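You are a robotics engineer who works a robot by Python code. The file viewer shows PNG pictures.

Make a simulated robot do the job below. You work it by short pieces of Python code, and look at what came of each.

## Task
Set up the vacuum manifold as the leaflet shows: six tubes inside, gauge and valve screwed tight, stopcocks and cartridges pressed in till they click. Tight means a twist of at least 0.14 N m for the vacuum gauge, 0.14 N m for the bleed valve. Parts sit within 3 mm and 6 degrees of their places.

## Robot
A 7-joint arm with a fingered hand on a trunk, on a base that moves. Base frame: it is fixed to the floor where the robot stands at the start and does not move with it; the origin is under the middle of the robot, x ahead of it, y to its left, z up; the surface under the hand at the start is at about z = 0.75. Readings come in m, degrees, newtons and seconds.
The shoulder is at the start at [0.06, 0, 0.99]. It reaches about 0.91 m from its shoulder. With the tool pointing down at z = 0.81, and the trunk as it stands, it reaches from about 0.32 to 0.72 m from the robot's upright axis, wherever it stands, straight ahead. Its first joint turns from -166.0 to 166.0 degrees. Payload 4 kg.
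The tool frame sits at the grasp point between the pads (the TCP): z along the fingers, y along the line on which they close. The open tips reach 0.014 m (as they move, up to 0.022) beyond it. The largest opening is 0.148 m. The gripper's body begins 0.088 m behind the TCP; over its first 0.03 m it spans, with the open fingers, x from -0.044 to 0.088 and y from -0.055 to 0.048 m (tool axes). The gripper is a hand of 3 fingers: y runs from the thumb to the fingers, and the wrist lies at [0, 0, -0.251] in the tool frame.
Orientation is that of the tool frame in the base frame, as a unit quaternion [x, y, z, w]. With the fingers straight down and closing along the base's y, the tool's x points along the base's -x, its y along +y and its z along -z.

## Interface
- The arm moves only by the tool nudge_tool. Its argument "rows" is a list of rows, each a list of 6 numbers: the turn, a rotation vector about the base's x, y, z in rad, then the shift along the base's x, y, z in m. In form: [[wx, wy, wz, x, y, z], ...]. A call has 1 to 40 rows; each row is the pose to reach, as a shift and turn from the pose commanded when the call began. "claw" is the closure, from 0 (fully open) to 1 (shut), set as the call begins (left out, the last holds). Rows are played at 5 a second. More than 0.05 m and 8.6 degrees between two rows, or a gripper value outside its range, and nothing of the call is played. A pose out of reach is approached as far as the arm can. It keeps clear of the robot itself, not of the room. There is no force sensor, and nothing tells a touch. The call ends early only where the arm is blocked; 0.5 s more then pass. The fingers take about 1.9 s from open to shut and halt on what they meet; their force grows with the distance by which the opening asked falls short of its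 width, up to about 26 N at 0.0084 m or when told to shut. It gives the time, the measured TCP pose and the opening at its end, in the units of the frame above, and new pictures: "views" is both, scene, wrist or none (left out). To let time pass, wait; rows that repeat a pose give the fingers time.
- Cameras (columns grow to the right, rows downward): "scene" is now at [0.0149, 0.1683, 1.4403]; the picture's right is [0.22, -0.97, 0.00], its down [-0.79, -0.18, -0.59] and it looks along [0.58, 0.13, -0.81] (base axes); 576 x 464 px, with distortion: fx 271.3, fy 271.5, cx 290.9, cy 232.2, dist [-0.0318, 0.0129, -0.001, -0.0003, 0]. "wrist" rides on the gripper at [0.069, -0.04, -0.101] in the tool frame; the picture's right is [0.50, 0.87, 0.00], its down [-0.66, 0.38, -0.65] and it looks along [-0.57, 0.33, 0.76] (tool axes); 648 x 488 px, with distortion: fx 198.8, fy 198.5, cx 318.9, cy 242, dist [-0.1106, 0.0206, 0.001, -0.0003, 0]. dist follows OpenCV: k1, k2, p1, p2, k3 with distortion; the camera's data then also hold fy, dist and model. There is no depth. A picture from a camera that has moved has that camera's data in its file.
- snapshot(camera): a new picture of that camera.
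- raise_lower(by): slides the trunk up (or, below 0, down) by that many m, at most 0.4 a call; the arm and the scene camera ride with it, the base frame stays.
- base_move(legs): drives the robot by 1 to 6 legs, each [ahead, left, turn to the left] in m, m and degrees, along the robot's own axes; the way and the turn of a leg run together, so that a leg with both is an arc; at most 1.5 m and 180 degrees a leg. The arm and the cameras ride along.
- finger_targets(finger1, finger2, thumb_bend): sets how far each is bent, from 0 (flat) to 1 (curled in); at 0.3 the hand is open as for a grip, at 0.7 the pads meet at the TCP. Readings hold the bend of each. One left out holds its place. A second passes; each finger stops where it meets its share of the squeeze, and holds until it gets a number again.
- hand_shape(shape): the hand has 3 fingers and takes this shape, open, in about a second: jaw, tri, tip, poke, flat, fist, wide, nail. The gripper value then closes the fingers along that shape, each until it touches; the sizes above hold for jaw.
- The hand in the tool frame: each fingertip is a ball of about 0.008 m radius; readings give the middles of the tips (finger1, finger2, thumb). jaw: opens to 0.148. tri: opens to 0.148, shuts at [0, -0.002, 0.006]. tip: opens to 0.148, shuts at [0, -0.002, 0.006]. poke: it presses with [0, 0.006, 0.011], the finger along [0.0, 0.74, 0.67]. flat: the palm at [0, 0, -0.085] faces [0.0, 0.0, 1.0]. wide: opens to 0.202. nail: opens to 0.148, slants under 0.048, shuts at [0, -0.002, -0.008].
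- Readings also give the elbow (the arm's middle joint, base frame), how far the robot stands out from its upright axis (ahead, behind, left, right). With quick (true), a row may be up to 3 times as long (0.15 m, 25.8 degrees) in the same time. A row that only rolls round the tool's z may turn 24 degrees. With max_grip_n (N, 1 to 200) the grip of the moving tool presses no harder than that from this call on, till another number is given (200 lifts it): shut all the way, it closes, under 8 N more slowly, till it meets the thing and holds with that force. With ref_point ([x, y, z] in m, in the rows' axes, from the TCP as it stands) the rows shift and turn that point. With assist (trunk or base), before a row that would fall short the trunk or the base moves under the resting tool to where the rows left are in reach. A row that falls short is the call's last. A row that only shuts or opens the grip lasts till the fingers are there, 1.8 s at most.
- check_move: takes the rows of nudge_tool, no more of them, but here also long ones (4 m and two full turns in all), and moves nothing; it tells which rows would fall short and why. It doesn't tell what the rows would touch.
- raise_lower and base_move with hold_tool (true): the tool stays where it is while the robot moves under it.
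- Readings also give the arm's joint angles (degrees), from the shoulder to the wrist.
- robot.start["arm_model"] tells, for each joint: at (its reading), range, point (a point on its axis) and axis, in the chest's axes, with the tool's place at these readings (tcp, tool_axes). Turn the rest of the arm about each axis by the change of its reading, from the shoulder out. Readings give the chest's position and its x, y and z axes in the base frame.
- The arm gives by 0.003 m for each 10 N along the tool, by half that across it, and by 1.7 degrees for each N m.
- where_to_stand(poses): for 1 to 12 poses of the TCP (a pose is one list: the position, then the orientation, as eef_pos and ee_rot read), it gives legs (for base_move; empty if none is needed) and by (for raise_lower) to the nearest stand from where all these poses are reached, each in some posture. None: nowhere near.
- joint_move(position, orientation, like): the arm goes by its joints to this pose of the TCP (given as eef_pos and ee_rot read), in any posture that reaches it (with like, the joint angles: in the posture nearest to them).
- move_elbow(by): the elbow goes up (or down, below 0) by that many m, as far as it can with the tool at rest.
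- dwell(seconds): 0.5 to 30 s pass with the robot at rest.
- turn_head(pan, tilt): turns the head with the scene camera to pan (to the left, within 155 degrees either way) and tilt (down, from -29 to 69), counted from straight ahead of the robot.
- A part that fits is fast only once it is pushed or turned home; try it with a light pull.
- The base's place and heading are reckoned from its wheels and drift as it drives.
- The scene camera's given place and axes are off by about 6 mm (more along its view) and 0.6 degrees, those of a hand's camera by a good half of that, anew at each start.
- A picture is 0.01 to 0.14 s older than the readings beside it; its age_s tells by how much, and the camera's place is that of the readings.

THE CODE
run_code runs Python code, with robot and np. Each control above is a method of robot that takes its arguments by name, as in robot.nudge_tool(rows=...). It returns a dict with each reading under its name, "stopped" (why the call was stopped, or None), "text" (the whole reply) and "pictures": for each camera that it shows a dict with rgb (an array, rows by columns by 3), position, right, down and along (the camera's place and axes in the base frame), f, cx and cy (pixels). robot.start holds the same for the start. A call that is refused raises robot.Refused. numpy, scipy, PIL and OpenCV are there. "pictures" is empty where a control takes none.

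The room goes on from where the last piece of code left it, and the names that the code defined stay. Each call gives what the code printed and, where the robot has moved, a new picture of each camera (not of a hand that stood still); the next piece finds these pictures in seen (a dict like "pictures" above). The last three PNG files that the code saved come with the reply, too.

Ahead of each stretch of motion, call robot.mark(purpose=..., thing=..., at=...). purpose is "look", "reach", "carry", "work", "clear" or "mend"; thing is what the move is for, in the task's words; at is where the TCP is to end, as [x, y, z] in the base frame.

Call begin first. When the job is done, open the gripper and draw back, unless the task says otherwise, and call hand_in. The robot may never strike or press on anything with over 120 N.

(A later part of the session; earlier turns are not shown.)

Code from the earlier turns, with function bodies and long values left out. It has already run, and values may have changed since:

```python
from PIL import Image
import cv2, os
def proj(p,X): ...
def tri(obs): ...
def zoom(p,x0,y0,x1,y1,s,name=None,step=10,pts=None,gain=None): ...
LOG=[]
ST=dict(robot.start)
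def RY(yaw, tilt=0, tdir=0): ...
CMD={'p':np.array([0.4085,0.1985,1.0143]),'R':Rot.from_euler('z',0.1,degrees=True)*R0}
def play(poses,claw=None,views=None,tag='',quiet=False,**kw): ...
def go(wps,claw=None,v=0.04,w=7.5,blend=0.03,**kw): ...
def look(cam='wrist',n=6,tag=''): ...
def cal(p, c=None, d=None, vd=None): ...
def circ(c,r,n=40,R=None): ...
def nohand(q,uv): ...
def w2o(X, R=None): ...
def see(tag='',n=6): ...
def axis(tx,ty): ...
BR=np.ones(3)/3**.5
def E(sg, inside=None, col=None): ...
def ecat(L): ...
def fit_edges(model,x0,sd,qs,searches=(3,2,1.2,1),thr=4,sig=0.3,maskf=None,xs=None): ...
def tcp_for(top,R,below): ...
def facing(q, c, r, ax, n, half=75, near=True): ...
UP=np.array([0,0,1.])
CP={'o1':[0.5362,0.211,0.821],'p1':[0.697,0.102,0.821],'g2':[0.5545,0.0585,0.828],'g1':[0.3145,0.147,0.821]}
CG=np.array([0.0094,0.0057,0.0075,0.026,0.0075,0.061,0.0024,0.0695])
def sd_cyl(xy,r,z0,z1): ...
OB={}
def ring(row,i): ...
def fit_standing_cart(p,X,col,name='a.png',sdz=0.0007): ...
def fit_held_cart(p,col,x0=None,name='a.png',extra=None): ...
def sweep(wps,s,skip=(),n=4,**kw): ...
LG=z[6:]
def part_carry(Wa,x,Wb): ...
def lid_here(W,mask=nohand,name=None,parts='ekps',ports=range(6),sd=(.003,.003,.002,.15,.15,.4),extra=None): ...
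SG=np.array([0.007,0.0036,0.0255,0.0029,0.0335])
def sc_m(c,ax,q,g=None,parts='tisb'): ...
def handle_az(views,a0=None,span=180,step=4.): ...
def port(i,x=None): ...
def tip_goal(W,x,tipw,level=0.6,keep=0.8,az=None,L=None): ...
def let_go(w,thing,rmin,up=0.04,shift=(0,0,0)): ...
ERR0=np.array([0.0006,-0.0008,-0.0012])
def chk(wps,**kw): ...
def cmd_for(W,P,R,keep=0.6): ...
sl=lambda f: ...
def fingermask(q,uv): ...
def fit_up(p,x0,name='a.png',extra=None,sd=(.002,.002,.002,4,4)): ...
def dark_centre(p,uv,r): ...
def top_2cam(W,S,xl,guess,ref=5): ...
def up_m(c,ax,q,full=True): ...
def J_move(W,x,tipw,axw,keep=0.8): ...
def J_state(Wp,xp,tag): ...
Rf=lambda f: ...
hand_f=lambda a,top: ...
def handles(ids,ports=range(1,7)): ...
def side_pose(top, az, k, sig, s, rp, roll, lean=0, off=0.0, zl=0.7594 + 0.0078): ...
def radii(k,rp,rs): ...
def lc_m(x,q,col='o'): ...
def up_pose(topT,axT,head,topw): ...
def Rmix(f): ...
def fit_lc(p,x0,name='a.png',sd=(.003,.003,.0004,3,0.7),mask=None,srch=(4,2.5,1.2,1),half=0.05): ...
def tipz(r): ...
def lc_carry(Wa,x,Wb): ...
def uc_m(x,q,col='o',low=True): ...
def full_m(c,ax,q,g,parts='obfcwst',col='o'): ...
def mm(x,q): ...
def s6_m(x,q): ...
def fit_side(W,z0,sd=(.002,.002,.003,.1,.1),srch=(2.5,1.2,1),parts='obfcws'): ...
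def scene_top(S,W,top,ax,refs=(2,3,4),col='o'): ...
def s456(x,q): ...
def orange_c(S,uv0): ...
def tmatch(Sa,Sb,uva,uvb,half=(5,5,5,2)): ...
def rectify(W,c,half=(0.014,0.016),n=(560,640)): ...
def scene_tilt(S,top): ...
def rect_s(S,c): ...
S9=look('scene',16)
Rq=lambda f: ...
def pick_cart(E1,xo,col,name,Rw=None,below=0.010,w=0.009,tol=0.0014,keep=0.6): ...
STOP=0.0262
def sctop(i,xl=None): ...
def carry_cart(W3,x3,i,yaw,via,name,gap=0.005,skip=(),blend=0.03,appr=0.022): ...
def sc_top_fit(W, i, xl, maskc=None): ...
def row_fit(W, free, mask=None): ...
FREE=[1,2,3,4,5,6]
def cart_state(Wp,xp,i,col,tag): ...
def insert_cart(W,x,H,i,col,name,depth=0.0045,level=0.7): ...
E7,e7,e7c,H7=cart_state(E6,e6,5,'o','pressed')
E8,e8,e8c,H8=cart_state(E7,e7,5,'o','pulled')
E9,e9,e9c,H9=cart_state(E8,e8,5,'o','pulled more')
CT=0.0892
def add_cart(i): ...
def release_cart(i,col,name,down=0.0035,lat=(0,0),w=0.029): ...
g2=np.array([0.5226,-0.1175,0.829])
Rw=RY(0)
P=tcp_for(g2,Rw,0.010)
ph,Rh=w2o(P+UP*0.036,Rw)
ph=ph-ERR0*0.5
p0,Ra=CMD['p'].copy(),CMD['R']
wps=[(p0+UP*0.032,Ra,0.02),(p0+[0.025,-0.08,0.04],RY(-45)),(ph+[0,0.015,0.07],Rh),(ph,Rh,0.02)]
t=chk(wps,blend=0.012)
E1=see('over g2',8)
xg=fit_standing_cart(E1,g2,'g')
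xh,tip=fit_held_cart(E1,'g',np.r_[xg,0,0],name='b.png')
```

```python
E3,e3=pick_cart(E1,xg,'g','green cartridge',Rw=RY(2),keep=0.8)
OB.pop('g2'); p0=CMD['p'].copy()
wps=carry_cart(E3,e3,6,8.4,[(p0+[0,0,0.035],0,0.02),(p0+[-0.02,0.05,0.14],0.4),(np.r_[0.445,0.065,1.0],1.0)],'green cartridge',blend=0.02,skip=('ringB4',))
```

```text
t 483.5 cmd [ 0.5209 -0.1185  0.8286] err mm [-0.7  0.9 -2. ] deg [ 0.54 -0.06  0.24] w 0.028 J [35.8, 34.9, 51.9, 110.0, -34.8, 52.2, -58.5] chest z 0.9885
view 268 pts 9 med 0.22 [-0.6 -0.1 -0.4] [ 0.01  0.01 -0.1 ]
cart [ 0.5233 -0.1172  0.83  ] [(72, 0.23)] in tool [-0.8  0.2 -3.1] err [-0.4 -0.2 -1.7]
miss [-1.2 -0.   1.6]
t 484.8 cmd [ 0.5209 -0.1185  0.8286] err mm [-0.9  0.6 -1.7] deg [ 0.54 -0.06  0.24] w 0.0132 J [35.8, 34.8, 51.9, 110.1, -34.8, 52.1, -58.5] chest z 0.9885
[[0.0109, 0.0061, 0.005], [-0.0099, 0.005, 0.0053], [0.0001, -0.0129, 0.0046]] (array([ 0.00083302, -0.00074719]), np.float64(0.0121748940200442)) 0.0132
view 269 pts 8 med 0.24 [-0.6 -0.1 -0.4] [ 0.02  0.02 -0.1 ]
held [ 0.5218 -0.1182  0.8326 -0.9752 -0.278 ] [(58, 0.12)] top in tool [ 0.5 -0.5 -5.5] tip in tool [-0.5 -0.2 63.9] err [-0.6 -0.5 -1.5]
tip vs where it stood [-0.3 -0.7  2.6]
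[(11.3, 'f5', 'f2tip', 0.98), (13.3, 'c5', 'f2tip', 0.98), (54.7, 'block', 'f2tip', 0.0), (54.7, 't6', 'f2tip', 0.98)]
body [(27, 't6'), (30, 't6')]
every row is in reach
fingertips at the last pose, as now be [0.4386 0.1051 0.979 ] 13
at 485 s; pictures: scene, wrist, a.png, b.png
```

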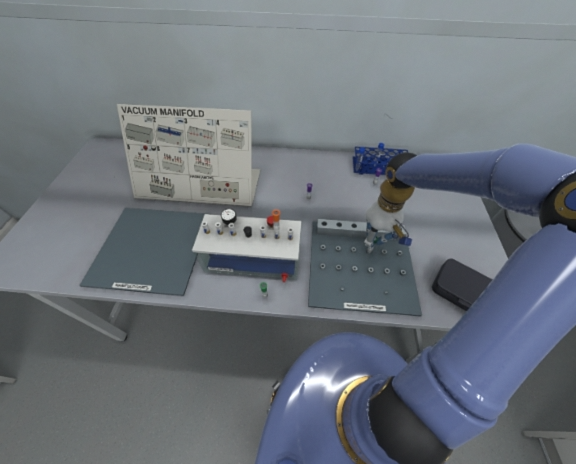

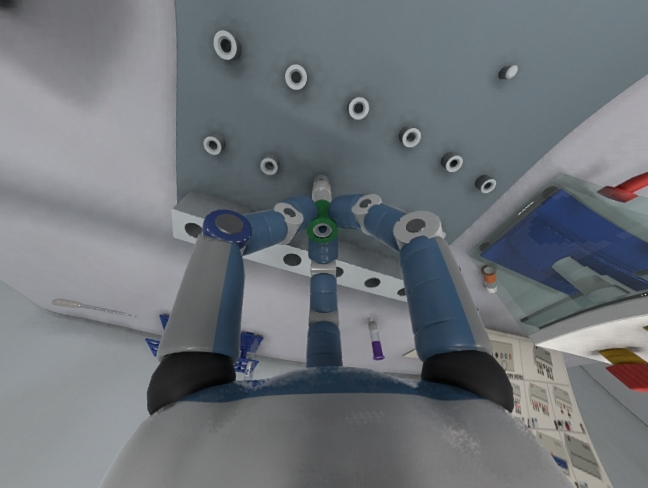

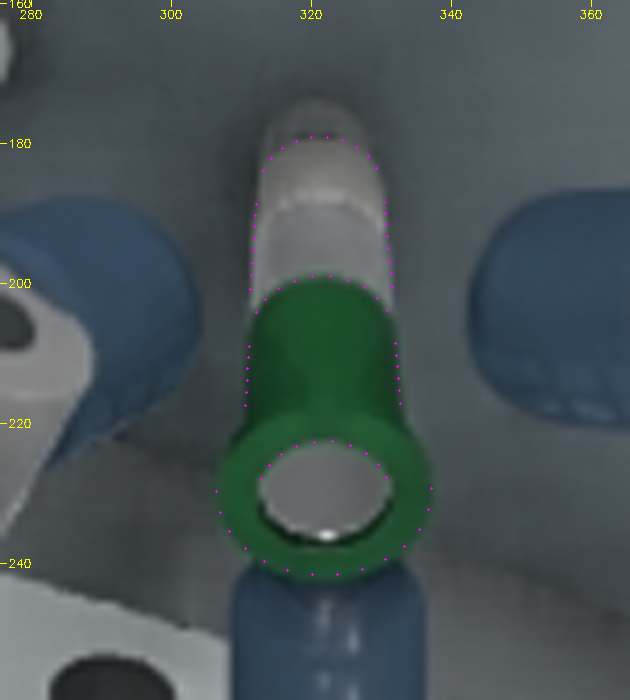

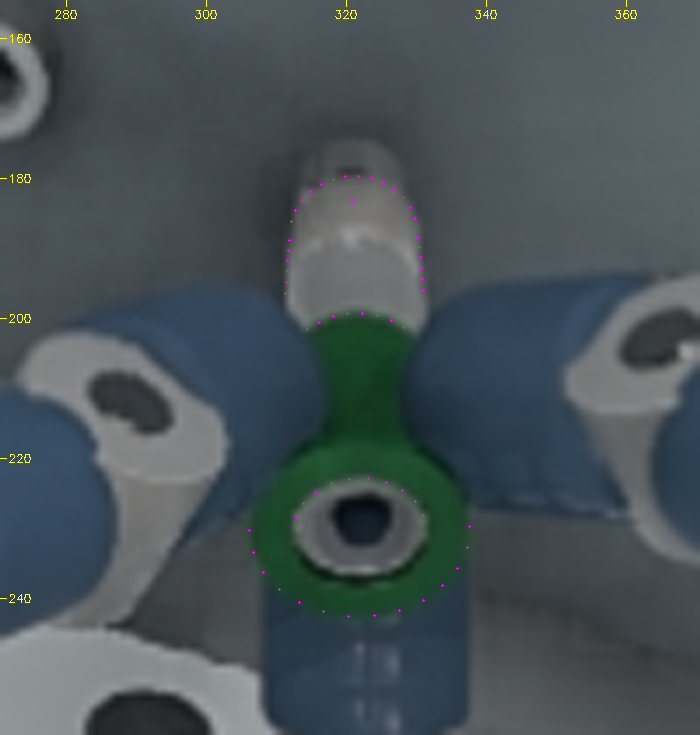

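```python
robot.mark(purpose='carry',thing='green cartridge',at=wps[-1][0].tolist())
go(wps,blend=0.02,v=0.035)
E4,e4,e4c,H=cart_state(E3,e3,6,'g','over 6')
```

```text
t 488.1 cmd [0.4386 0.1051 0.979 ] err mm [ 3.   0.8 -1. ] deg [0.28 0.05 0.22] w 0.0125 J [11.3, 25.4, 63.3, 95.4, -23.1, 75.0, -42.0] chest z 0.9888
view 270 pts 36 med 0.11 [-0.9  0.5  0.8] [ 0.02  0.06 -0.09]
lid [-0.4  0.5  0.3] [-0.64  0.1   0.18] [(54, 0.11)]
row [0. 0. 0.] 0.0 [(0, None)]
held [ 0.4414  0.104   0.9832  0.9007 -0.3651] [(56, 0.13)] top in tool [ 0.3 -2.  -5. ] tip in tool [ 0.1 -0.8 64.5] err [ 1.8 -0.1 -0.8]
hole by lid [-0.1  0.7  1.6] by row [0. 0. 0.]
tip off hole: fit [ 0.5 -0.6  4.1] carried [1.1 0.1 4.6] [[0.01, 0.0045, 0.0051], [-0.0096, 0.0048, 0.0051], [0.0001, -0.0138, 0.0048]]
at 488 s; pictures: scene, wrist, b.png
```

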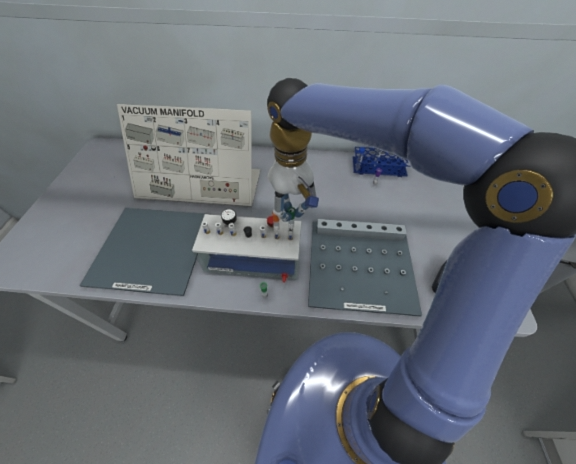

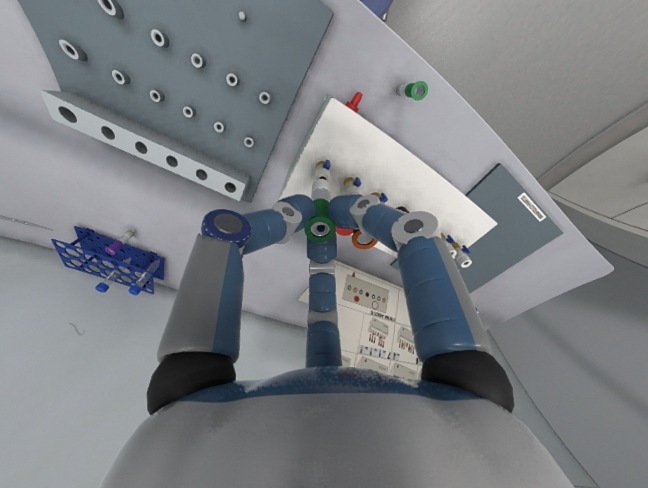

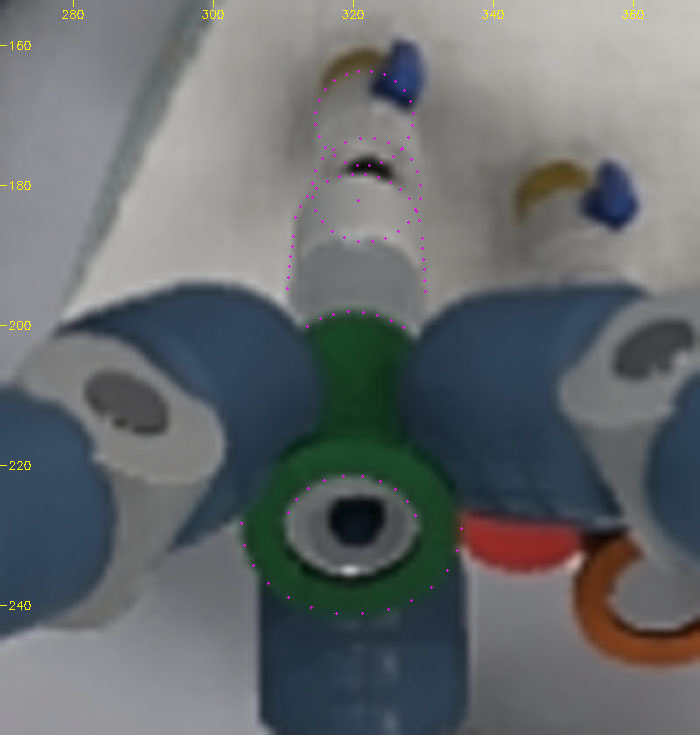

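```python
GOLD=np.array([-0.5,-0.7,-1.])
def hole_fit(W,i):
    q=cal(W); z=port(i)[2]-0.0002
    def m(x,q):
        c=np.r_[x,z]; t=c+UP*STOP
        return ecat([E(facing(q,c-UP*LG[6],0.007,UP,12,65),c,GOLD),E(facing(q,c,0.007,UP,10,55),c+UP*0.01,-GOLD),E(facing(q,t,0.0036,UP,8,45),t,-BR)])
    bm=lambda q,uv:fingermask(q,uv)
    x,s,st=fit_edges(m,port(i)[:2]+[0.0004,0.0008],[.002,.002],[q],searches=(2.5,1.2,1),thr=8,maskf=bm); print('hole local',((x-port(i)[:2])*1000).round(1),st); return np.r_[x,z+STOP]
def hole_here(W,i):
    xl=lid_here(W,nohand,None,sd=(.003,.003,.0005,.08,.15,.4)); a=sctop(i,xl); b=hole_fit(W,i); print('hole by lid',((a-sctop(i))*1000).round(1)); return (a+b)/2
hole_here(LOG[259],5); H=hole_here(E4,6); print(((e4[:3]-axis(e4[3],e4[4])*CG[7]-H)*1000).round(1))
```

```text
lid [ 0.3  1.  -0.7] [-0.06  0.18  0.07] [(111, 0.14)]
hole local [0.4 1.2] [(26, 0.18)]
hole by lid [ 0.4  1.1 -0.6]
lid [-0.4  0.6  0.6] [-0.05  0.04  0.23] [(55, 0.13)]
hole local [-0.3  1.3] [(21, 0.14)]
hole by lid [0.  0.7 0.7]
[ 0.6 -1.2  4.6]
at 488 s; pictures: none, as the robot has not moved
```

```python
def cart_state(Wp,xp,i,col,tag,level=True):
    W=see(tag,10); x0=part_carry(Wp,xp,W)
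    if level: H=hole_here(W,i)
    else:
        xl=lid_here(W,nohand,None,sd=(.003,.003,.003,.6,.6,.4)); H=sctop(i,xl); print('hole by lid',((H-sctop(i))*1000).round(1))
    x,tip=fit_held_cart(W,col,x0,name='b.png',extra=np.r_[circ(H,0.007,24),circ(H-UP*STOP,0.007,24)]); t0=x0[:3]-axis(x0[3],x0[4])*CG[7]
    print('tip off hole: fit',((tip-H)*1000).round(1),'carried',((t0-H)*1000).round(1),'top above mouth',((x[:3]-H+UP*STOP)*1000).round(1),ST['fingertips']); return W,x,x0,H
def hole_fit(W,i,_f=hole_fit): return _f(W,i)
def insert_cart(W,x,H,i,col,name,depth=0.004,level=0.7):
    pc,R=tip_goal(W,x,H+UP*0.002,level=level,keep=0.85,L=CG[7]); print((pc-CMD['p'])*1000)
    robot.mark(purpose='carry',thing=name,at=(pc-UP*(0.002+depth)).tolist())
    play([(pc+UP*0.0008,R),(pc-UP*0.0012,R),(pc-UP*(0.002+depth),R)])
    W2,x2,x2c,H2=cart_state(W,x,i,col,'in stopcock'); return W2,x2,H2
ZF=E4['cmd'][0][2]-(e4[2]-port(6)[2])   # command height at which the free top would be level with the mouth
E5,e5,H5=insert_cart(E4,0.75*e4+0.25*e4c,H,6,'g','green cartridge')
Image.fromarray(np.hstack([zoom(W_,298,155,346,255,8,None,20) for W_ in(E4,E5)])).save('a.png')
```

```text
[-1.15801445  1.31357106 -2.67564629]
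t 489.2 cmd [0.4375 0.1064 0.9704] err mm [ 0.  -0.1 -0.2] deg [ 0.58 -0.02  0.22] w 0.0127 J [12.1, 25.8, 64.6, 97.0, -24.3, 73.4, -40.7] chest z 0.9886
view 271 pts 34 med 0.12 [ 0.4 -0.8 -0.6] [-0.07  0.02 -0.1 ]
lid [-0.5  0.4  0.9] [-0.07  0.06  0.23] [(51, 0.24)]
hole local [0.  1.2] [(13, 0.01)]
hole by lid [-0.1  0.5  1. ]
held [ 0.4393  0.1051  0.9764 -0.461  -0.6183] [(57, 0.14)] top in tool [ 0.3 -2.  -5.4] tip in tool [-0.8 -0.9 64.1] err [ 0.9 -0.2  0.6]
tip off hole: fit [ 0.   0.4 -2.4] carried [-0.7  0.5 -2.7] top above mouth [-0.5 -0.4 93.3] [[0.01, 0.0045, 0.0051], [-0.0096, 0.0048, 0.0051], [0.0001, -0.0138, 0.0048]]
at 489 s; pictures: scene, wrist, b.png, a.png
```

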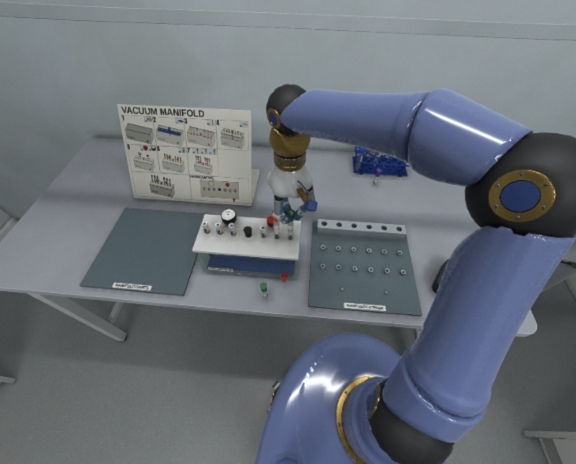

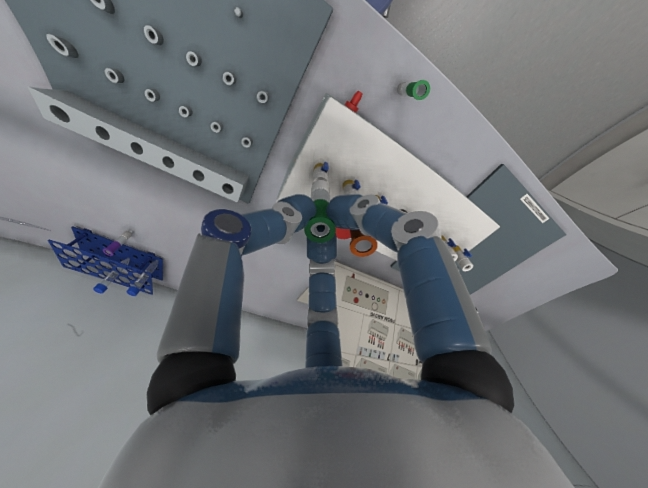

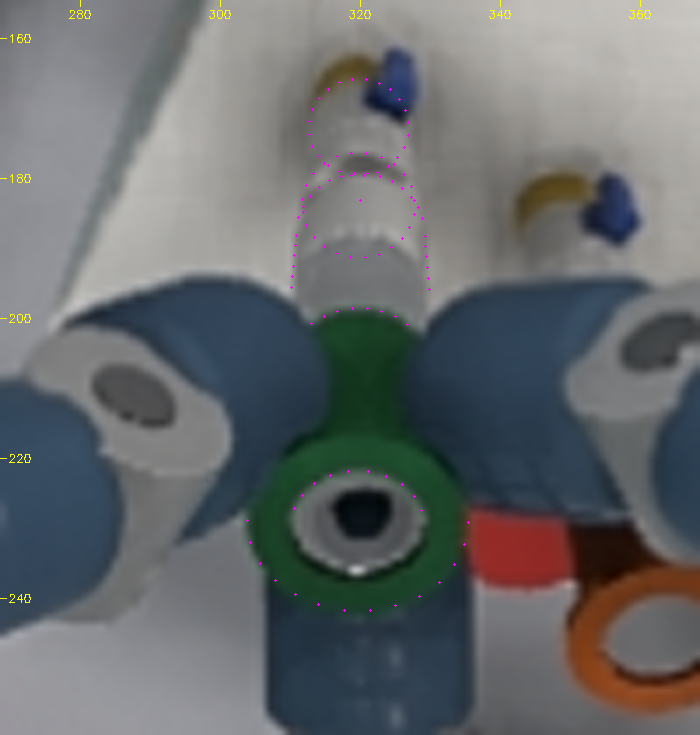

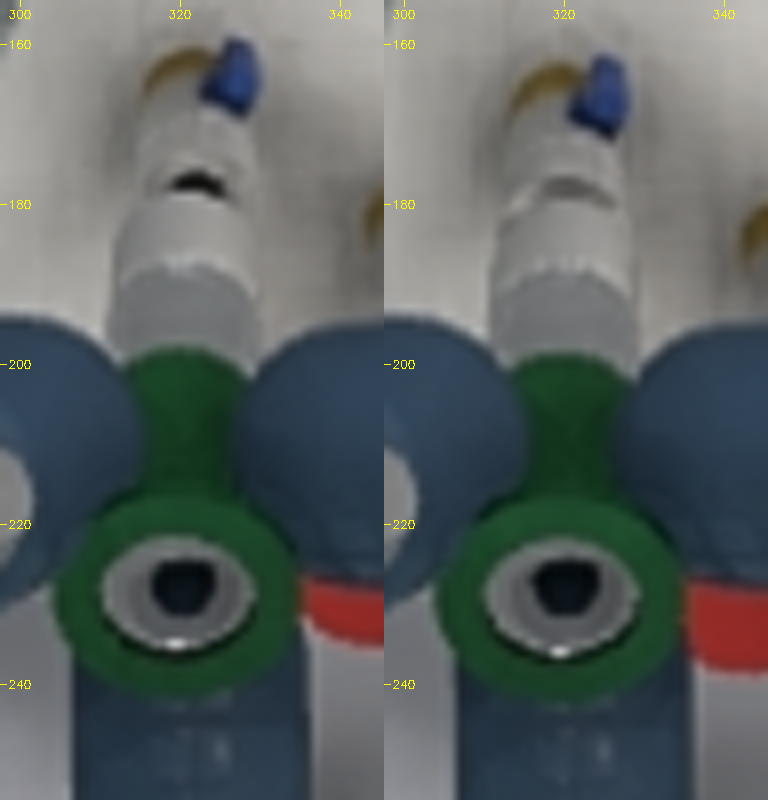

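```python
def press_cart(W,x,H,i,col,name,ZF,press=0.0815,pull=0.0922):
    d=(x[:3]-H)[:2]; lat=-np.clip(d*0.6,-0.001,0.001); p0=CMD['p'].copy(); p0[:2]+=lat; R=CMD['R']; z0=p0[2]; zp=ZF+press; at=lambda z:(np.r_[p0[:2],z],R)
    robot.mark(purpose='work',thing=name,at=at(zp)[0].tolist()); print('press by',round((z0-zp)*1000,1))
    play([at(z0+(zp-z0)*f) for f in(0.25,0.65,1.0)]); print(ST['fingertips'])
    Wp=look('wrist',6,'pressed')
    play([at(zp+0.005),at(ZF+pull)])
    W2,x2,_,H2=cart_state(W,x,i,col,'pulled',level=False)
    Image.fromarray(np.hstack([zoom(W_,298,155,346,255,8,None,20) for W_ in(W,Wp,W2)])).save('a.png'); return W2,x2,H2
E8,e8,H8=press_cart(E5,e5,H5,6,'g','green cartridge',ZF)
```

```text
press by 10.4
t 490.1 cmd [0.4378 0.1066 0.96  ] err mm [ 0.6 -0.8  3.1] deg [ 0.7  -0.12  0.22] w 0.0129 J [11.7, 26.3, 64.1, 97.8, -24.8, 72.2, -40.3] chest z 0.9889
[[0.01, 0.0045, 0.0051], [-0.0096, 0.0048, 0.0051], [0.0001, -0.0138, 0.0048]]
t 490.8 cmd [0.4378 0.1066 0.9707] err mm [ 0.7 -0.2 -0.9] deg [0.57 0.1  0.11] w 0.0127 J [11.9, 25.9, 64.3, 97.1, -24.2, 73.2, -40.7] chest z 0.9892
view 273 pts 34 med 0.12 [-0.8 -0.5 -0.1] [-0.03  0.07 -0.09]
lid [-0.6  0.3  2.7] [-1.08  0.51  0.06] [(49, 0.13)]
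hole by lid [-0.5  0.5  4.8]
held [ 0.4397  0.1055  0.9737  0.3508 -0.4617] [(54, 0.14)] top in tool [ 0.3 -1.9 -4.8] tip in tool [ 0.1 -0.8 64.7] err [ 0.9 -0.2 -1.9]
tip off hole: fit [-0.1  0.9 -9.5] carried [ 0.7  0.9 -9. ] top above mouth [ 0.3  0.3 86.2] [[0.01, 0.0045, 0.0051], [-0.0105, 0.0053, 0.0045], [0.0001, -0.0138, 0.0048]]
at 491 s; pictures: scene, wrist, b.png, a.png
```

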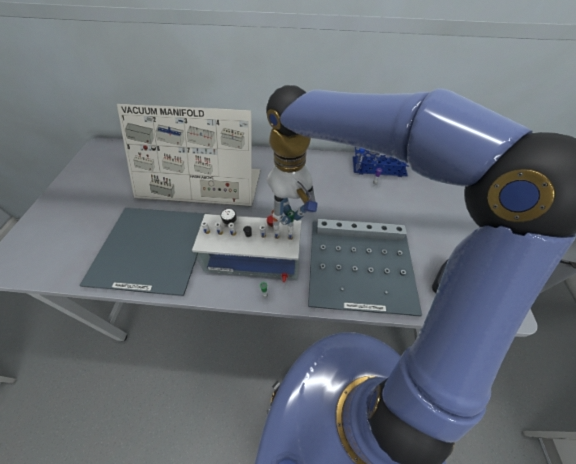

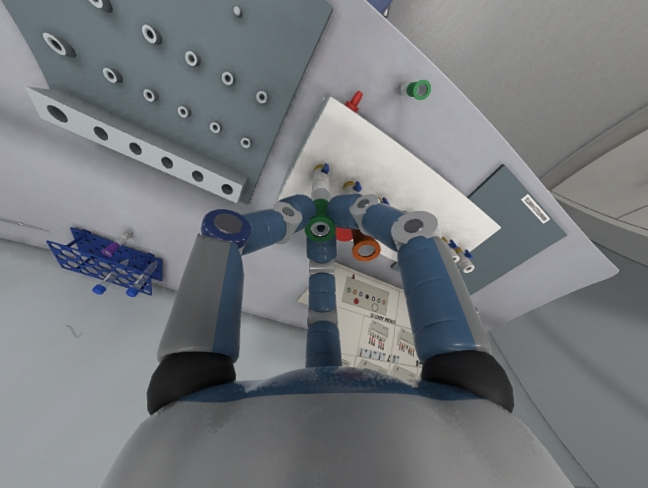

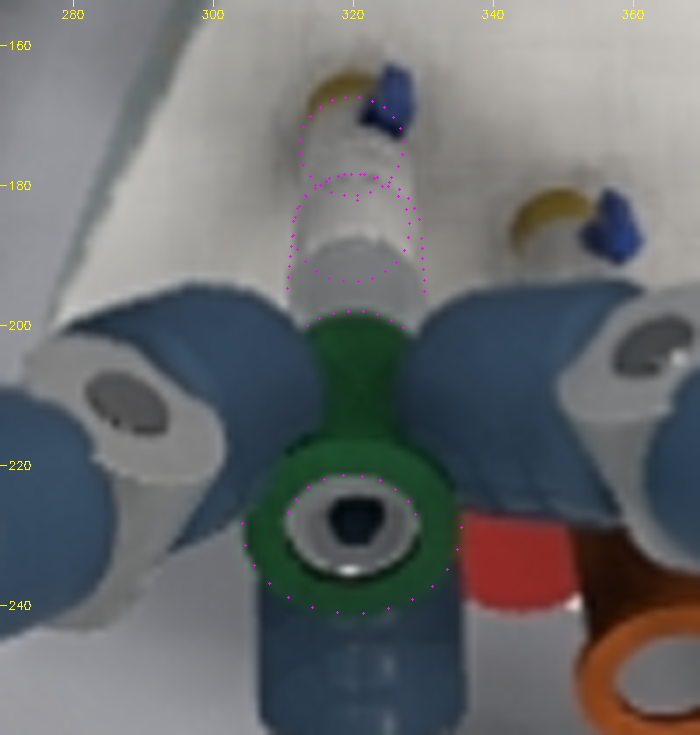

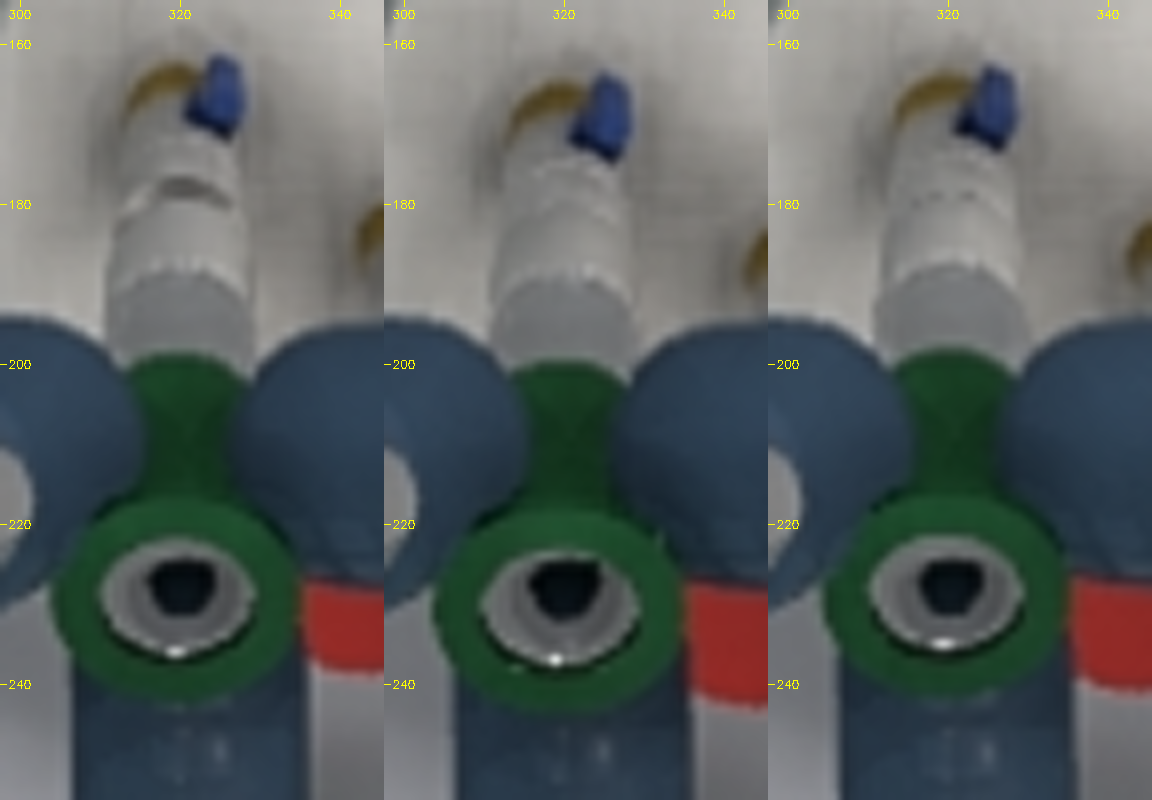

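```python
ok,E10,x=release_cart(6,'g','green cartridge',down=0.0038)
p1=CP['p1'][:3].copy(); p1[2]=0.8207
def purple_c(W,uv0,r=14):
    im=W['rgb'].astype(float); u0,v0=int(uv0[0]),int(uv0[1]); c=im[max(0,v0-r):v0+r,max(0,u0-r):u0+r]; m=np.clip((c[...,0]+c[...,2])/2-c[...,1]-20,0,None)*(c[...,0]>0.45*c[...,2]); V,U=np.indices(m.shape)
    return np.array([(m*U).sum()/m.sum()+max(0,u0-r),(m*V).sum()/m.sum()+max(0,v0-r)])
g_=np.array([0.83,-0.12,0.808]); vs=[(cal(W),purple_c(W,proj(cal(W),g_)[0])) for W in(LOG[257],LOG[258],LOG[270],S9)]; X,e=tri(vs); print(X,np.round(e,1))
p2=np.r_[X[:2],0.8207]
p0,Ra=CMD['p'].copy(),CMD['R']
for nm,pp,leans in(('p1',p1,(0,2,4,6)),('p2',p2,(12,14,16,18,20))):
    az=np.degrees(np.arctan2(pp[1]+0.151,pp[0]-0.092))
    for lean in leans:
        R=RY(-45,lean,az); P=tcp_for(pp,R,0.010); pc,Rc_=w2o(P,R)
        t=chk([(p0+UP*0.04,Ra),(pc+[-0.03,0,0.09],Rc_),(pc+UP*0.036,Rc_),(pc,Rc_)]); print(nm,round(az),lean,t[:150].replace('\n',' '))
```

```text
let go [[0.0193, 0.0106, 0.0049], [-0.0178, 0.0106, 0.0062], [0.0008, -0.0206, 0.0063]] 0.0211
view 274 pts 33 med 0.09 [-0.8 -0.9  0.7] [-0.03  0.03 -0.14]
lid [-0.5  0.2  0.7] [-0.84  0.22  0.08] [(44, 0.12)]
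cart [0.4398 0.1055 0.9696] [(68, 0.27)] in tool [-0.5 -1.5 -3.6] err [ 0.3 -0.7 -1. ]
True top above mouth [ 0.3  0.5 84.5]
[ 0.83227491 -0.12187247  0.80936316] [[ 1.8  0.7]
 [ 1.7  0.8]
 [ 0.9 -0. ]
 [ 0.3  0.7]]
p1 23 0 every row is in reach fingertips at the last pose, as now bent (base frame): [[0.693, 0.119, 0.81], [0.72, 0.092, 0.809], [0.683, 0.082, 0.809]]
p1 23 2 every row is in reach fingertips at the last pose, as now bent (base frame): [[0.693, 0.119, 0.81], [0.72, 0.092, 0.81], [0.683, 0.082, 0.808]]
p1 23 4 every row is in reach fingertips at the last pose, as now bent (base frame): [[0.693, 0.119, 0.81], [0.72, 0.092, 0.81], [0.683, 0.082, 0.807]]
p1 23 6 every row is in reach fingertips at the last pose, as now bent (base frame): [[0.693, 0.119, 0.81], [0.72, 0.092, 0.811], [0.684, 0.082, 0.807]]
p2 2 12 would fall short: row 14, 15, 16, 17 (row 14: the arm is stretched; short by 0.034 m and 2.0 degrees; no clear posture reaches the last pose from here
p2 2 14 would fall short: row 14, 15, 16, 17 (row 14: the arm is stretched; short by 0.013 m and 1.0 degrees; no clear posture reaches the last pose from here
p2 2 16 would fall short: row 15, 16, 17 (row 15: the arm is stretched; short by 0.026 m and 0.0 degrees; no clear posture reaches the last pose from here; it
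p2 2 18 every row is in reach fingertips at the last pose, as now bent (base frame): [[0.825, -0.104, 0.808], [0.851, -0.131, 0.815], [0.816, -0.141, 0.804]]
p2 2 20 every row is in reach fingertips at the last pose, as now bent (base frame): [[0.825, -0.104, 0.808], [0.851, -0.131, 0.816], [0.816, -0.141, 0.803]]
at 493 s; pictures: scene, wrist, c.png
```

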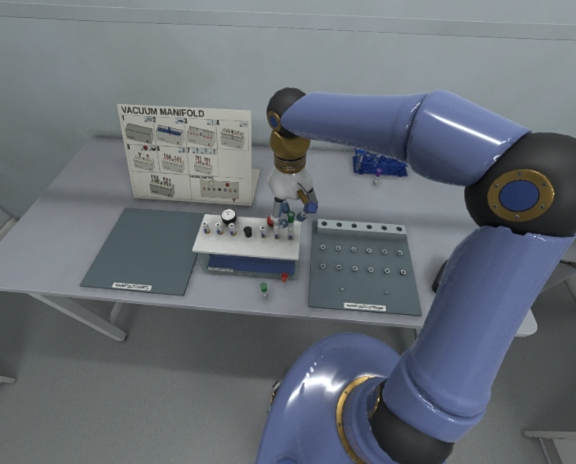

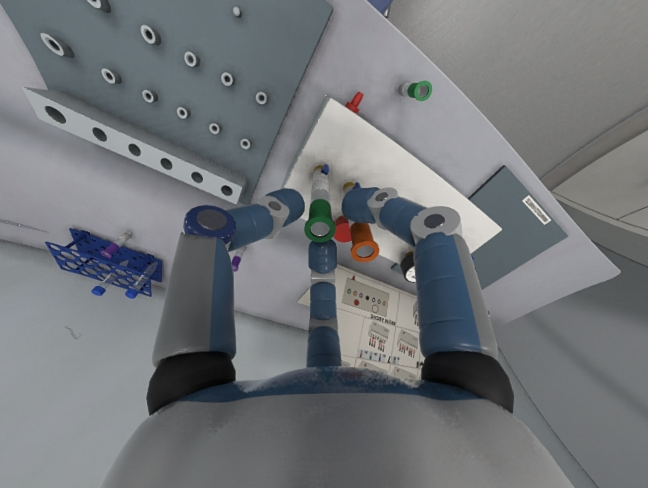

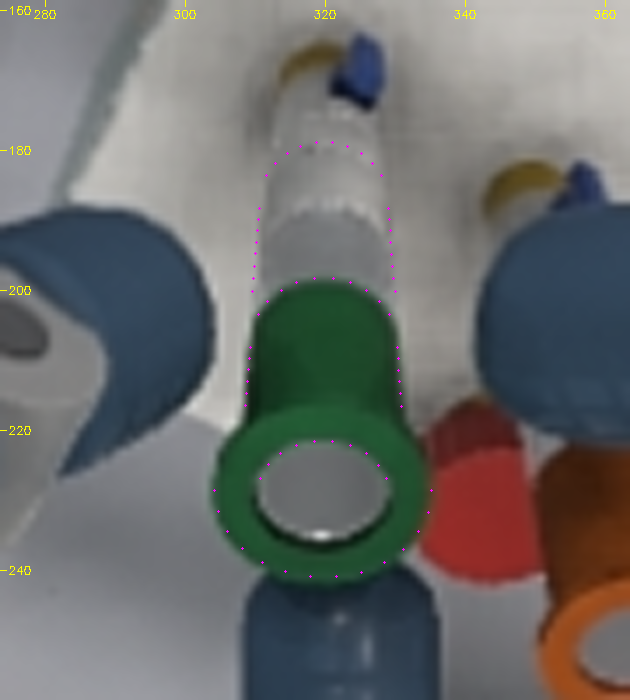

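```python
OB['p2']=sd_cyl(p2[:2],0.0095,0.75,p2[2])
Rw=RY(-35,2.5,23); P=tcp_for(p1,Rw,0.010); ph,Rh=w2o(P+UP*0.036,Rw); ph=ph-ERR0*0.5; p0,Ra=CMD['p'].copy(),CMD['R']
wps=[(p0+UP*0.04,Ra,0.02),(p0+[0.10,-0.005,0.035],RY(-10,1,23)),(ph+[-0.03,0,0.06],Rh),(ph,Rh,0.02)]
sweep(wps,0.0215,n=4,blend=0.012); t=chk(wps,blend=0.012); print(t[:30]); assert t.startswith('every')
robot.mark(purpose='reach',thing='purple cartridge',at=ph.tolist())
go(wps,blend=0.012)
E1=see('over p1',8); xp=fit_standing_cart(E1,p1,'p')
```

```text
[(4.2, 'f6', 'thtip', 0.0), (6.0, 'c6', 'thtip', 0.0), (11.7, 'f5', 'f2tip', 0.0), (13.7, 'c5', 'f2tip', 0.0)]
every row is in reach
fingerti
t 496.4 cmd [0.6979 0.0988 0.8526] err mm [-2.1 -0.6 -1.6] deg [0.58 0.   0.48] w 0.0302 J [-11.7, 67.3, 40.1, 33.6, -36.5, 83.5, -22.7] chest z 0.9902
view 275 no points
cart [0.6984 0.1022 0.8204] [(70, 0.12)] in tool [ 1.5 -0.  29.4] err [-0.4 -0.4 -2.8]
at 496 s; pictures: scene, wrist, a.png
```

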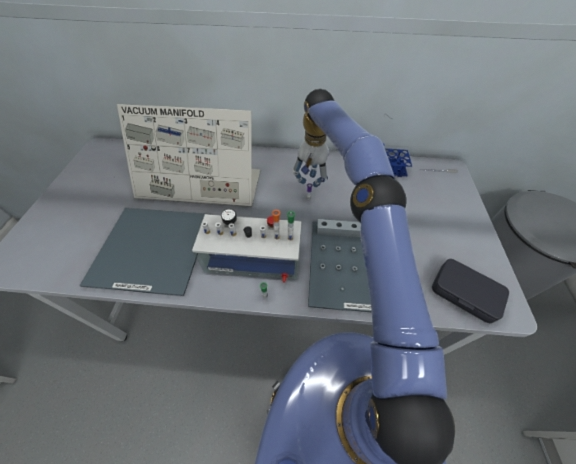

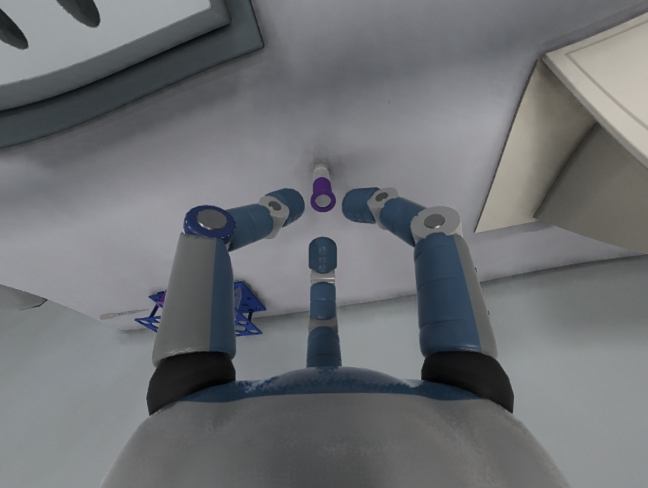

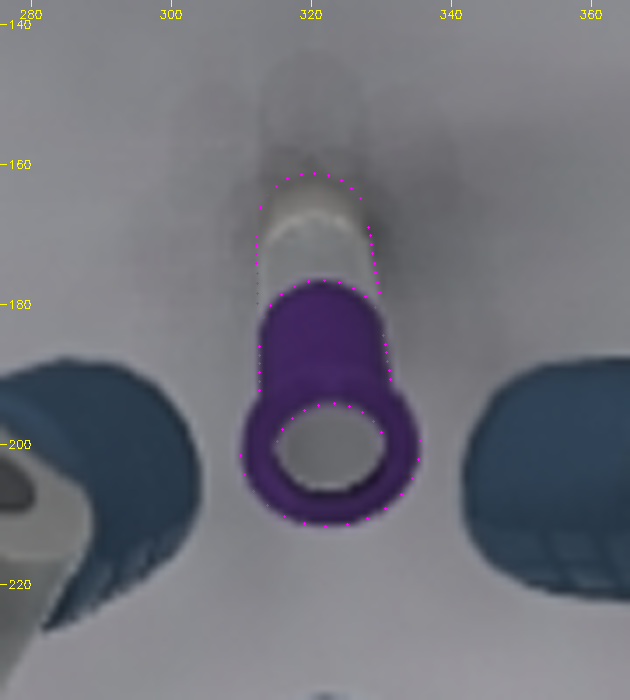

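```python
E3,e3=pick_cart(E1,xp,'p','purple cartridge',Rw=RY(-40,2.5,23),keep=0.7)
if E3 is not None:
    OB.pop('p1'); p0=CMD['p'].copy()
    wps=carry_cart(E3,e3,4,-51.6,[(p0+[-0.004,0,0.03],0,0.02),(p0+[-0.09,0.04,0.13],0.4),(np.r_[0.49,0.185,1.005],1.0)],'purple cartridge',blend=0.02)
```

```text
t 497.7 cmd [0.6977 0.0998 0.8176] err mm [-0.6  0.2 -0.2] deg [ 0.36 -0.12  0.44] w 0.0302 J [-11.7, 68.7, 38.3, 36.5, -36.4, 79.2, -16.2] chest z 0.9902
view 276 no points
cart [0.6992 0.1022 0.8212] [(62, 0.12)] in tool [-0.3  0.  -3.6] err [ 0.5  0.4 -0.1]
miss [-0.5 -0.6  1.1]
t 499.0 cmd [0.6977 0.0998 0.8176] err mm [-0.8  0.  -0.6] deg [ 0.36 -0.12  0.44] w 0.0156 J [-11.7, 68.7, 38.3, 36.8, -36.4, 79.1, -16.1] chest z 0.9902
[[0.009, 0.0056, 0.0026], [-0.0096, 0.0065, 0.0043], [-0.0008, -0.013, 0.0057]] (array([-0.00065066, -0.00119696]), np.float64(0.011803980427200295)) 0.0156
view 277 no points
held [ 0.6969  0.1016  0.8236 -3.9678 -3.6151] [(50, 0.17)] top in tool [ 1.  -1.6 -6.5] tip in tool [ 1.8  2.3 62.9] err [ 0.3  0.3 -0.4]
tip vs where it stood [2.5 3.8 2.7]
[(12.9, 'f5', 'thtip', 0.98), (14.9, 'c5', 'thtip', 0.98), (45.1, 'f6', 'f2tip', 0.98), (47.1, 'c6', 'f2tip', 0.98)]
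body [(20, 'f5'), (24, 'f5')]
every row is in reach
fingertips at the last pose, as now be [0.43   0.1743 0.978 ] 13
at 499 s; pictures: scene, wrist, a.png, b.png
```

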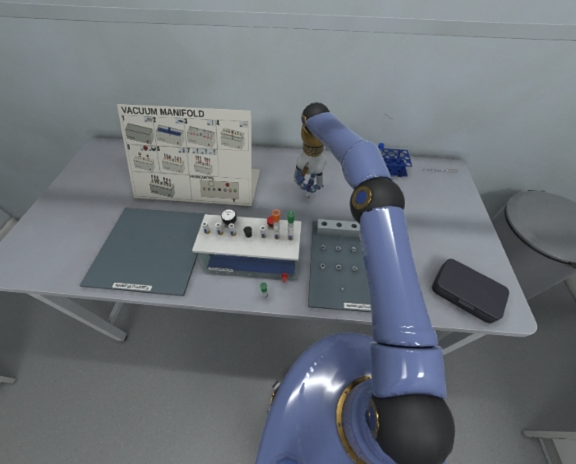

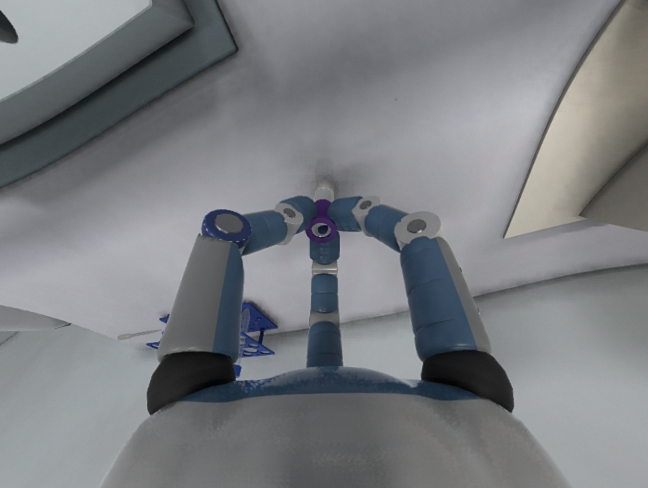

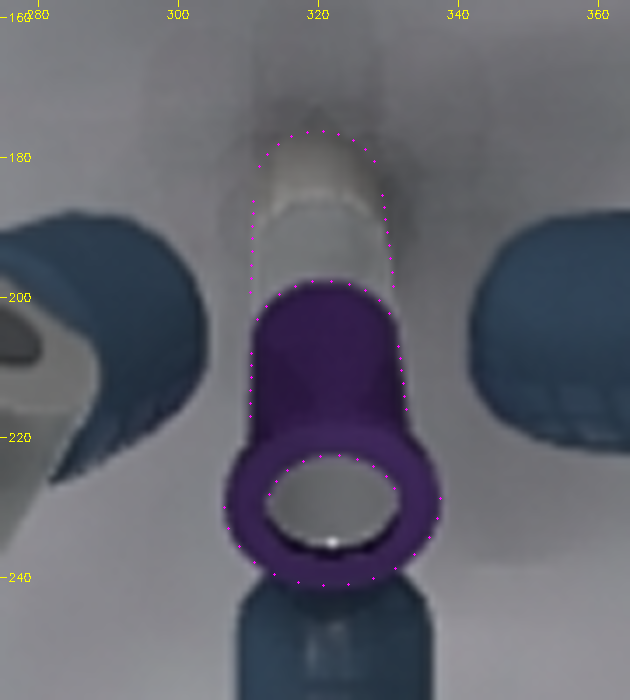

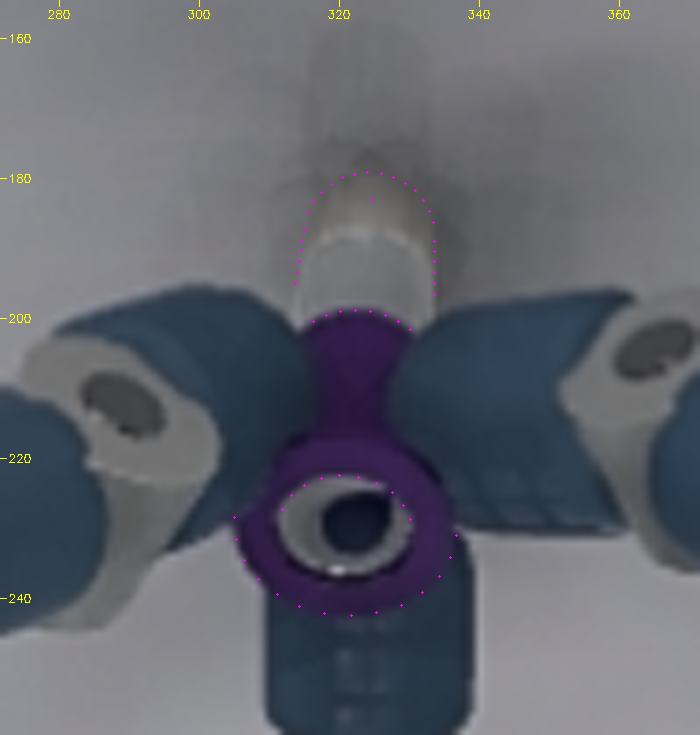

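```python
robot.mark(purpose='carry',thing='purple cartridge',at=wps[-1][0].tolist())
go(wps,blend=0.02,v=0.035)
E4,e4,e4c,H=cart_state(E3,e3,4,'p','over 4')
a,c,im=handle_az([(E4,H,UP,False)],188,20); print('handle 4',round(a-188.4,1),c)
```

```text
t 502.3 cmd [0.43   0.1743 0.978 ] err mm [ 0.6 -1.2  0.8] deg [ 0.21 -0.17  0.5 ] w 0.0144 J [-11.1, 28.9, 47.9, 84.3, -21.2, 79.6, 22.1] chest z 0.9894
view 278 pts 20 med 0.10 [ 0.7 -1.   0.4] [-0.01 -0.05 -0.11]
lid [ 0.3  0.6 -0.2] [-0.11  0.06  0.02] [(127, 0.13)]
hole local [0.3 0.2] [(24, 0.22)]
hole by lid [ 0.4  0.6 -0.2]
held [ 0.4288  0.1735  0.9852 -0.4308  0.9304] [(49, 0.12)] top in tool [ 1.5 -2.4 -6.6] tip in tool [ 1.3  1.1 62.8] err [ 0.8 -1.7  0.4]
tip off hole: fit [-0.6 -2.5  7. ] carried [ 0.  -1.3  6.8] top above mouth [ -1.1  -1.3 102.7] [[0.0101, 0.0049, 0.0043], [-0.0086, 0.005, 0.0042], [0.0006, -0.014, 0.0055]]
handle 4 8.4 1.003564176559244
at 502 s; pictures: scene, wrist, b.png
```

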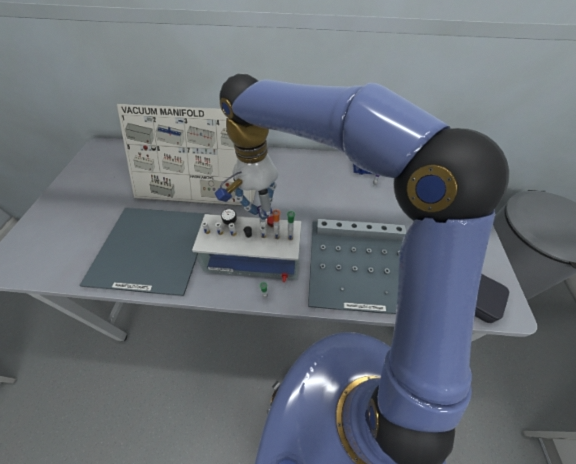

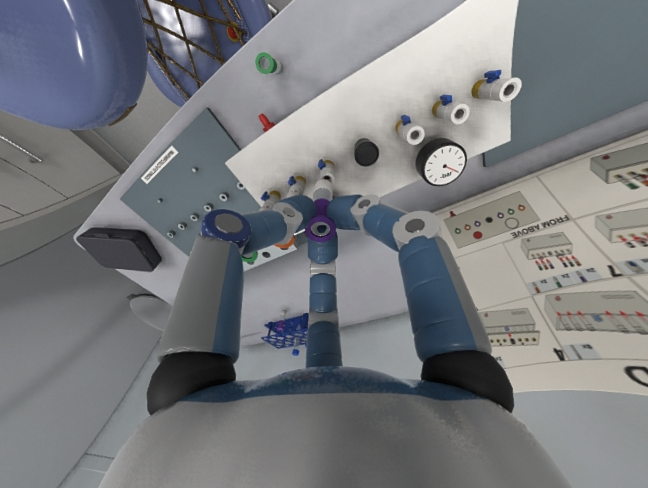

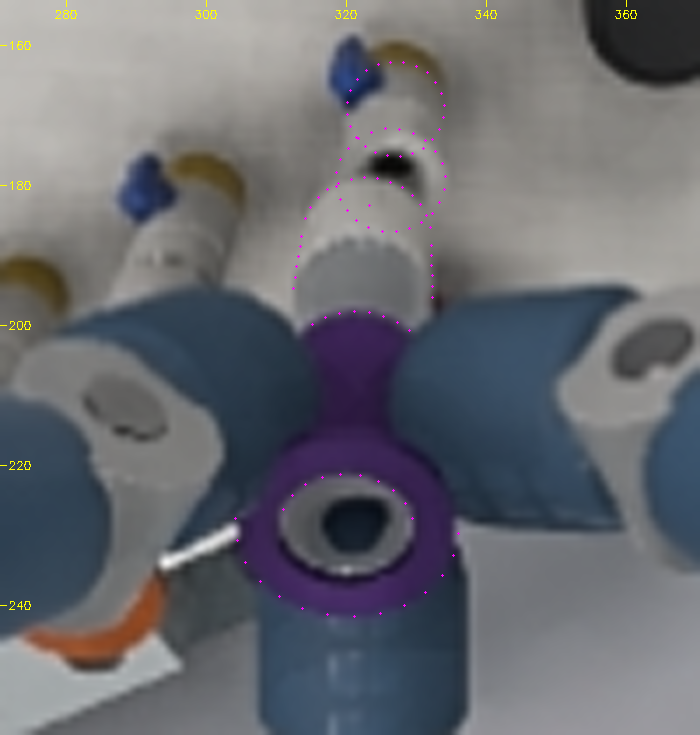

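```python
g=np.r_[SG[0],0.004,SG[2:]]
def handle_meas(W,i,top=True):
    q=cal(W); c0=sctop(i)+[0.0003,0.0006,0]; d=q['position']-c0; az=np.degrees(np.arctan2(d[1],d[0]))%360; uv=proj(q,c0-UP*0.015)[0]
    if abs((az-188+180)%360-180)>115 or np.linalg.norm(d)>0.24 or not(40<uv[0]<610 and 25<uv[1]<215): return None
    def m(x,q):
        c=x[:3]-UP*STOP; L=[E(facing(q,c-UP*LG[6],0.007,UP,12,75),c,GOLD),E(facing(q,c,0.007,UP,10,60),c+UP*0.01,-GOLD)]
        if top: L+=[sc_m(x[:3],UP,q,g,'ti')]
        return ecat(L)
    def mk(q,uv):
        im=q['rgb'].astype(float); fm=cv2.dilate(((im[...,2]-im[...,0])>14).astype(np.uint8),np.ones((3,3),np.uint8)); u=np.clip(np.round(uv).astype(int),0,[647,487]); return fm[u[:,1],u[:,0]]==0
    x,s,st=fit_edges(m,c0,[.002,.002,.0005],[q],searches=(3,1.5,1),thr=8,maskf=mk)
    if st[0][0]<(40 if top else 12): return None
    a,c,im=handle_az([(W,x,UP,False)],188,20); return (W['id'],round(az-188.4),round(float(a-188.4),1),round(float(c),2),st[0][0]),im
RES={}
for i in(1,2,3,4):
    RES[i]=[]; ims=[]
    for k in [213,214,232,233,234,235,237,259,260,261,263,266,278]:
        try: r_=handle_meas(LOG[k],i,top=not(i==4 and k==278))
        except Exception as e: r_=None
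        if r_: RES[i].append(r_[0]); ims.append(r_[1])
    print(i,RES[i])
    if i==4: Image.fromarray(np.hstack(ims[:8])).save('a.png')
```

```text
1 [(213, 69, -0.6, 3.81, 49), (214, 70, -0.2, 4.67, 47), (278, 62, 0.2, 0.41, 55)]
2 [(213, 65, 2.9, 1.79, 53), (214, 66, 3.8, 2.9, 52), (235, 71, 3.9, 5.86, 47), (237, 70, 2.3, 5.55, 44), (261, 61, 1.5, 0.82, 46), (278, 52, -0.2, 0.81, 52)]
3 [(213, 59, -3.5, 0.4, 55), (214, 60, -3.8, 0.38, 53), (235, 67, -2.0, 0.47, 56), (237, 66, -2.5, 0.48, 56), (259, 50, -4.6, 0.86, 50), (260, 51, -4.5, 0.73, 52), (261, 49, -4.6, 0.63, 52), (263, 50, -4.1, 0.54, 53), (266, 50, -4.2, 0.67, 52), (278, 35, -4.9, 1.0, 49)]
4 [(232, 14, 5.5, 0.98, 44), (233, 29, 3.1, 0.53, 45), (234, 29, 3.2, 0.5, 44), (235, 49, 4.1, 0.4, 40), (259, -18, 6.8, 0.8, 45), (260, -16, 7.1, 0.95, 46), (261, -19, 7.4, 0.94, 46), (263, -17, 7.3, 0.59, 45), (266, -17, 7.3, 1.02, 46), (278, -33, 7.7, 0.92, 15)]
at 502 s; pictures: a.png
```

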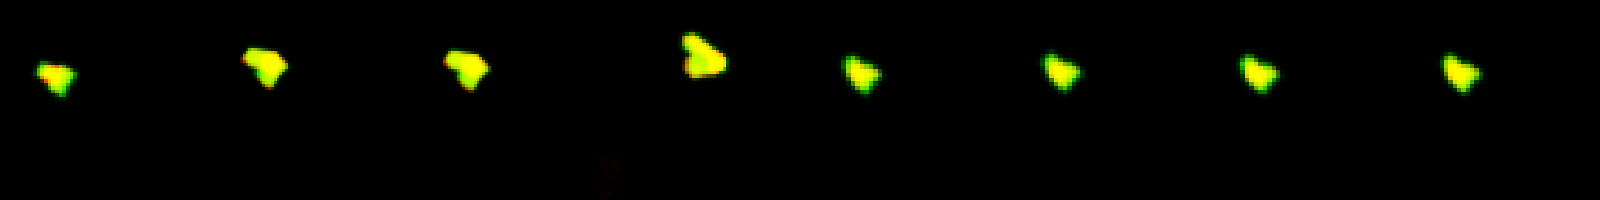

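```python
ZF=E4['cmd'][0][2]-(e4[2]-port(4)[2])+0.0008
E5,e5,H5=insert_cart(E4,e4,H,4,'p','purple cartridge',depth=0.003)
Image.fromarray(np.hstack([zoom(W_,298,155,346,255,8,None,20) for W_ in(E4,E5)])).save('a.png')
```

```text
[ 0.95652949  1.61137957 -4.73061861]
t 503.2 cmd [0.431  0.1759 0.9683] err mm [ 1.8 -0.5  1.7] deg [ 0.37 -0.37  0.12] w 0.0149 J [-11.0, 29.4, 47.6, 85.0, -21.0, 77.9, 22.3] chest z 0.9896
view 279 pts 20 med 0.11 [ 0.2 -0.6  1. ] [ 0.05 -0.03 -0.11]
lid [ 0.5  0.3 -0.4] [-0.1   0.01  0.03] [(124, 0.14)]
hole local [0.7 0.3] [(17, 0.02)]
hole by lid [ 0.5  0.3 -0.4]
held [ 0.43    0.1757  0.9773 -0.0725  0.6884] [(56, 0.13)] top in tool [ 1.6 -3.  -7. ] tip in tool [ 1.  -0.1 62.5] err [ 1.5 -0.8  1.9]
tip off hole: fit [-0.1  0.2 -0.8] carried [ 0.6  1.1 -1.2] top above mouth [-0.2  1.  94.9] [[0.0101, 0.0049, 0.0043], [-0.0086, 0.005, 0.0042], [0.0006, -0.014, 0.0055]]
at 503 s; pictures: scene, wrist, b.png, a.png
```

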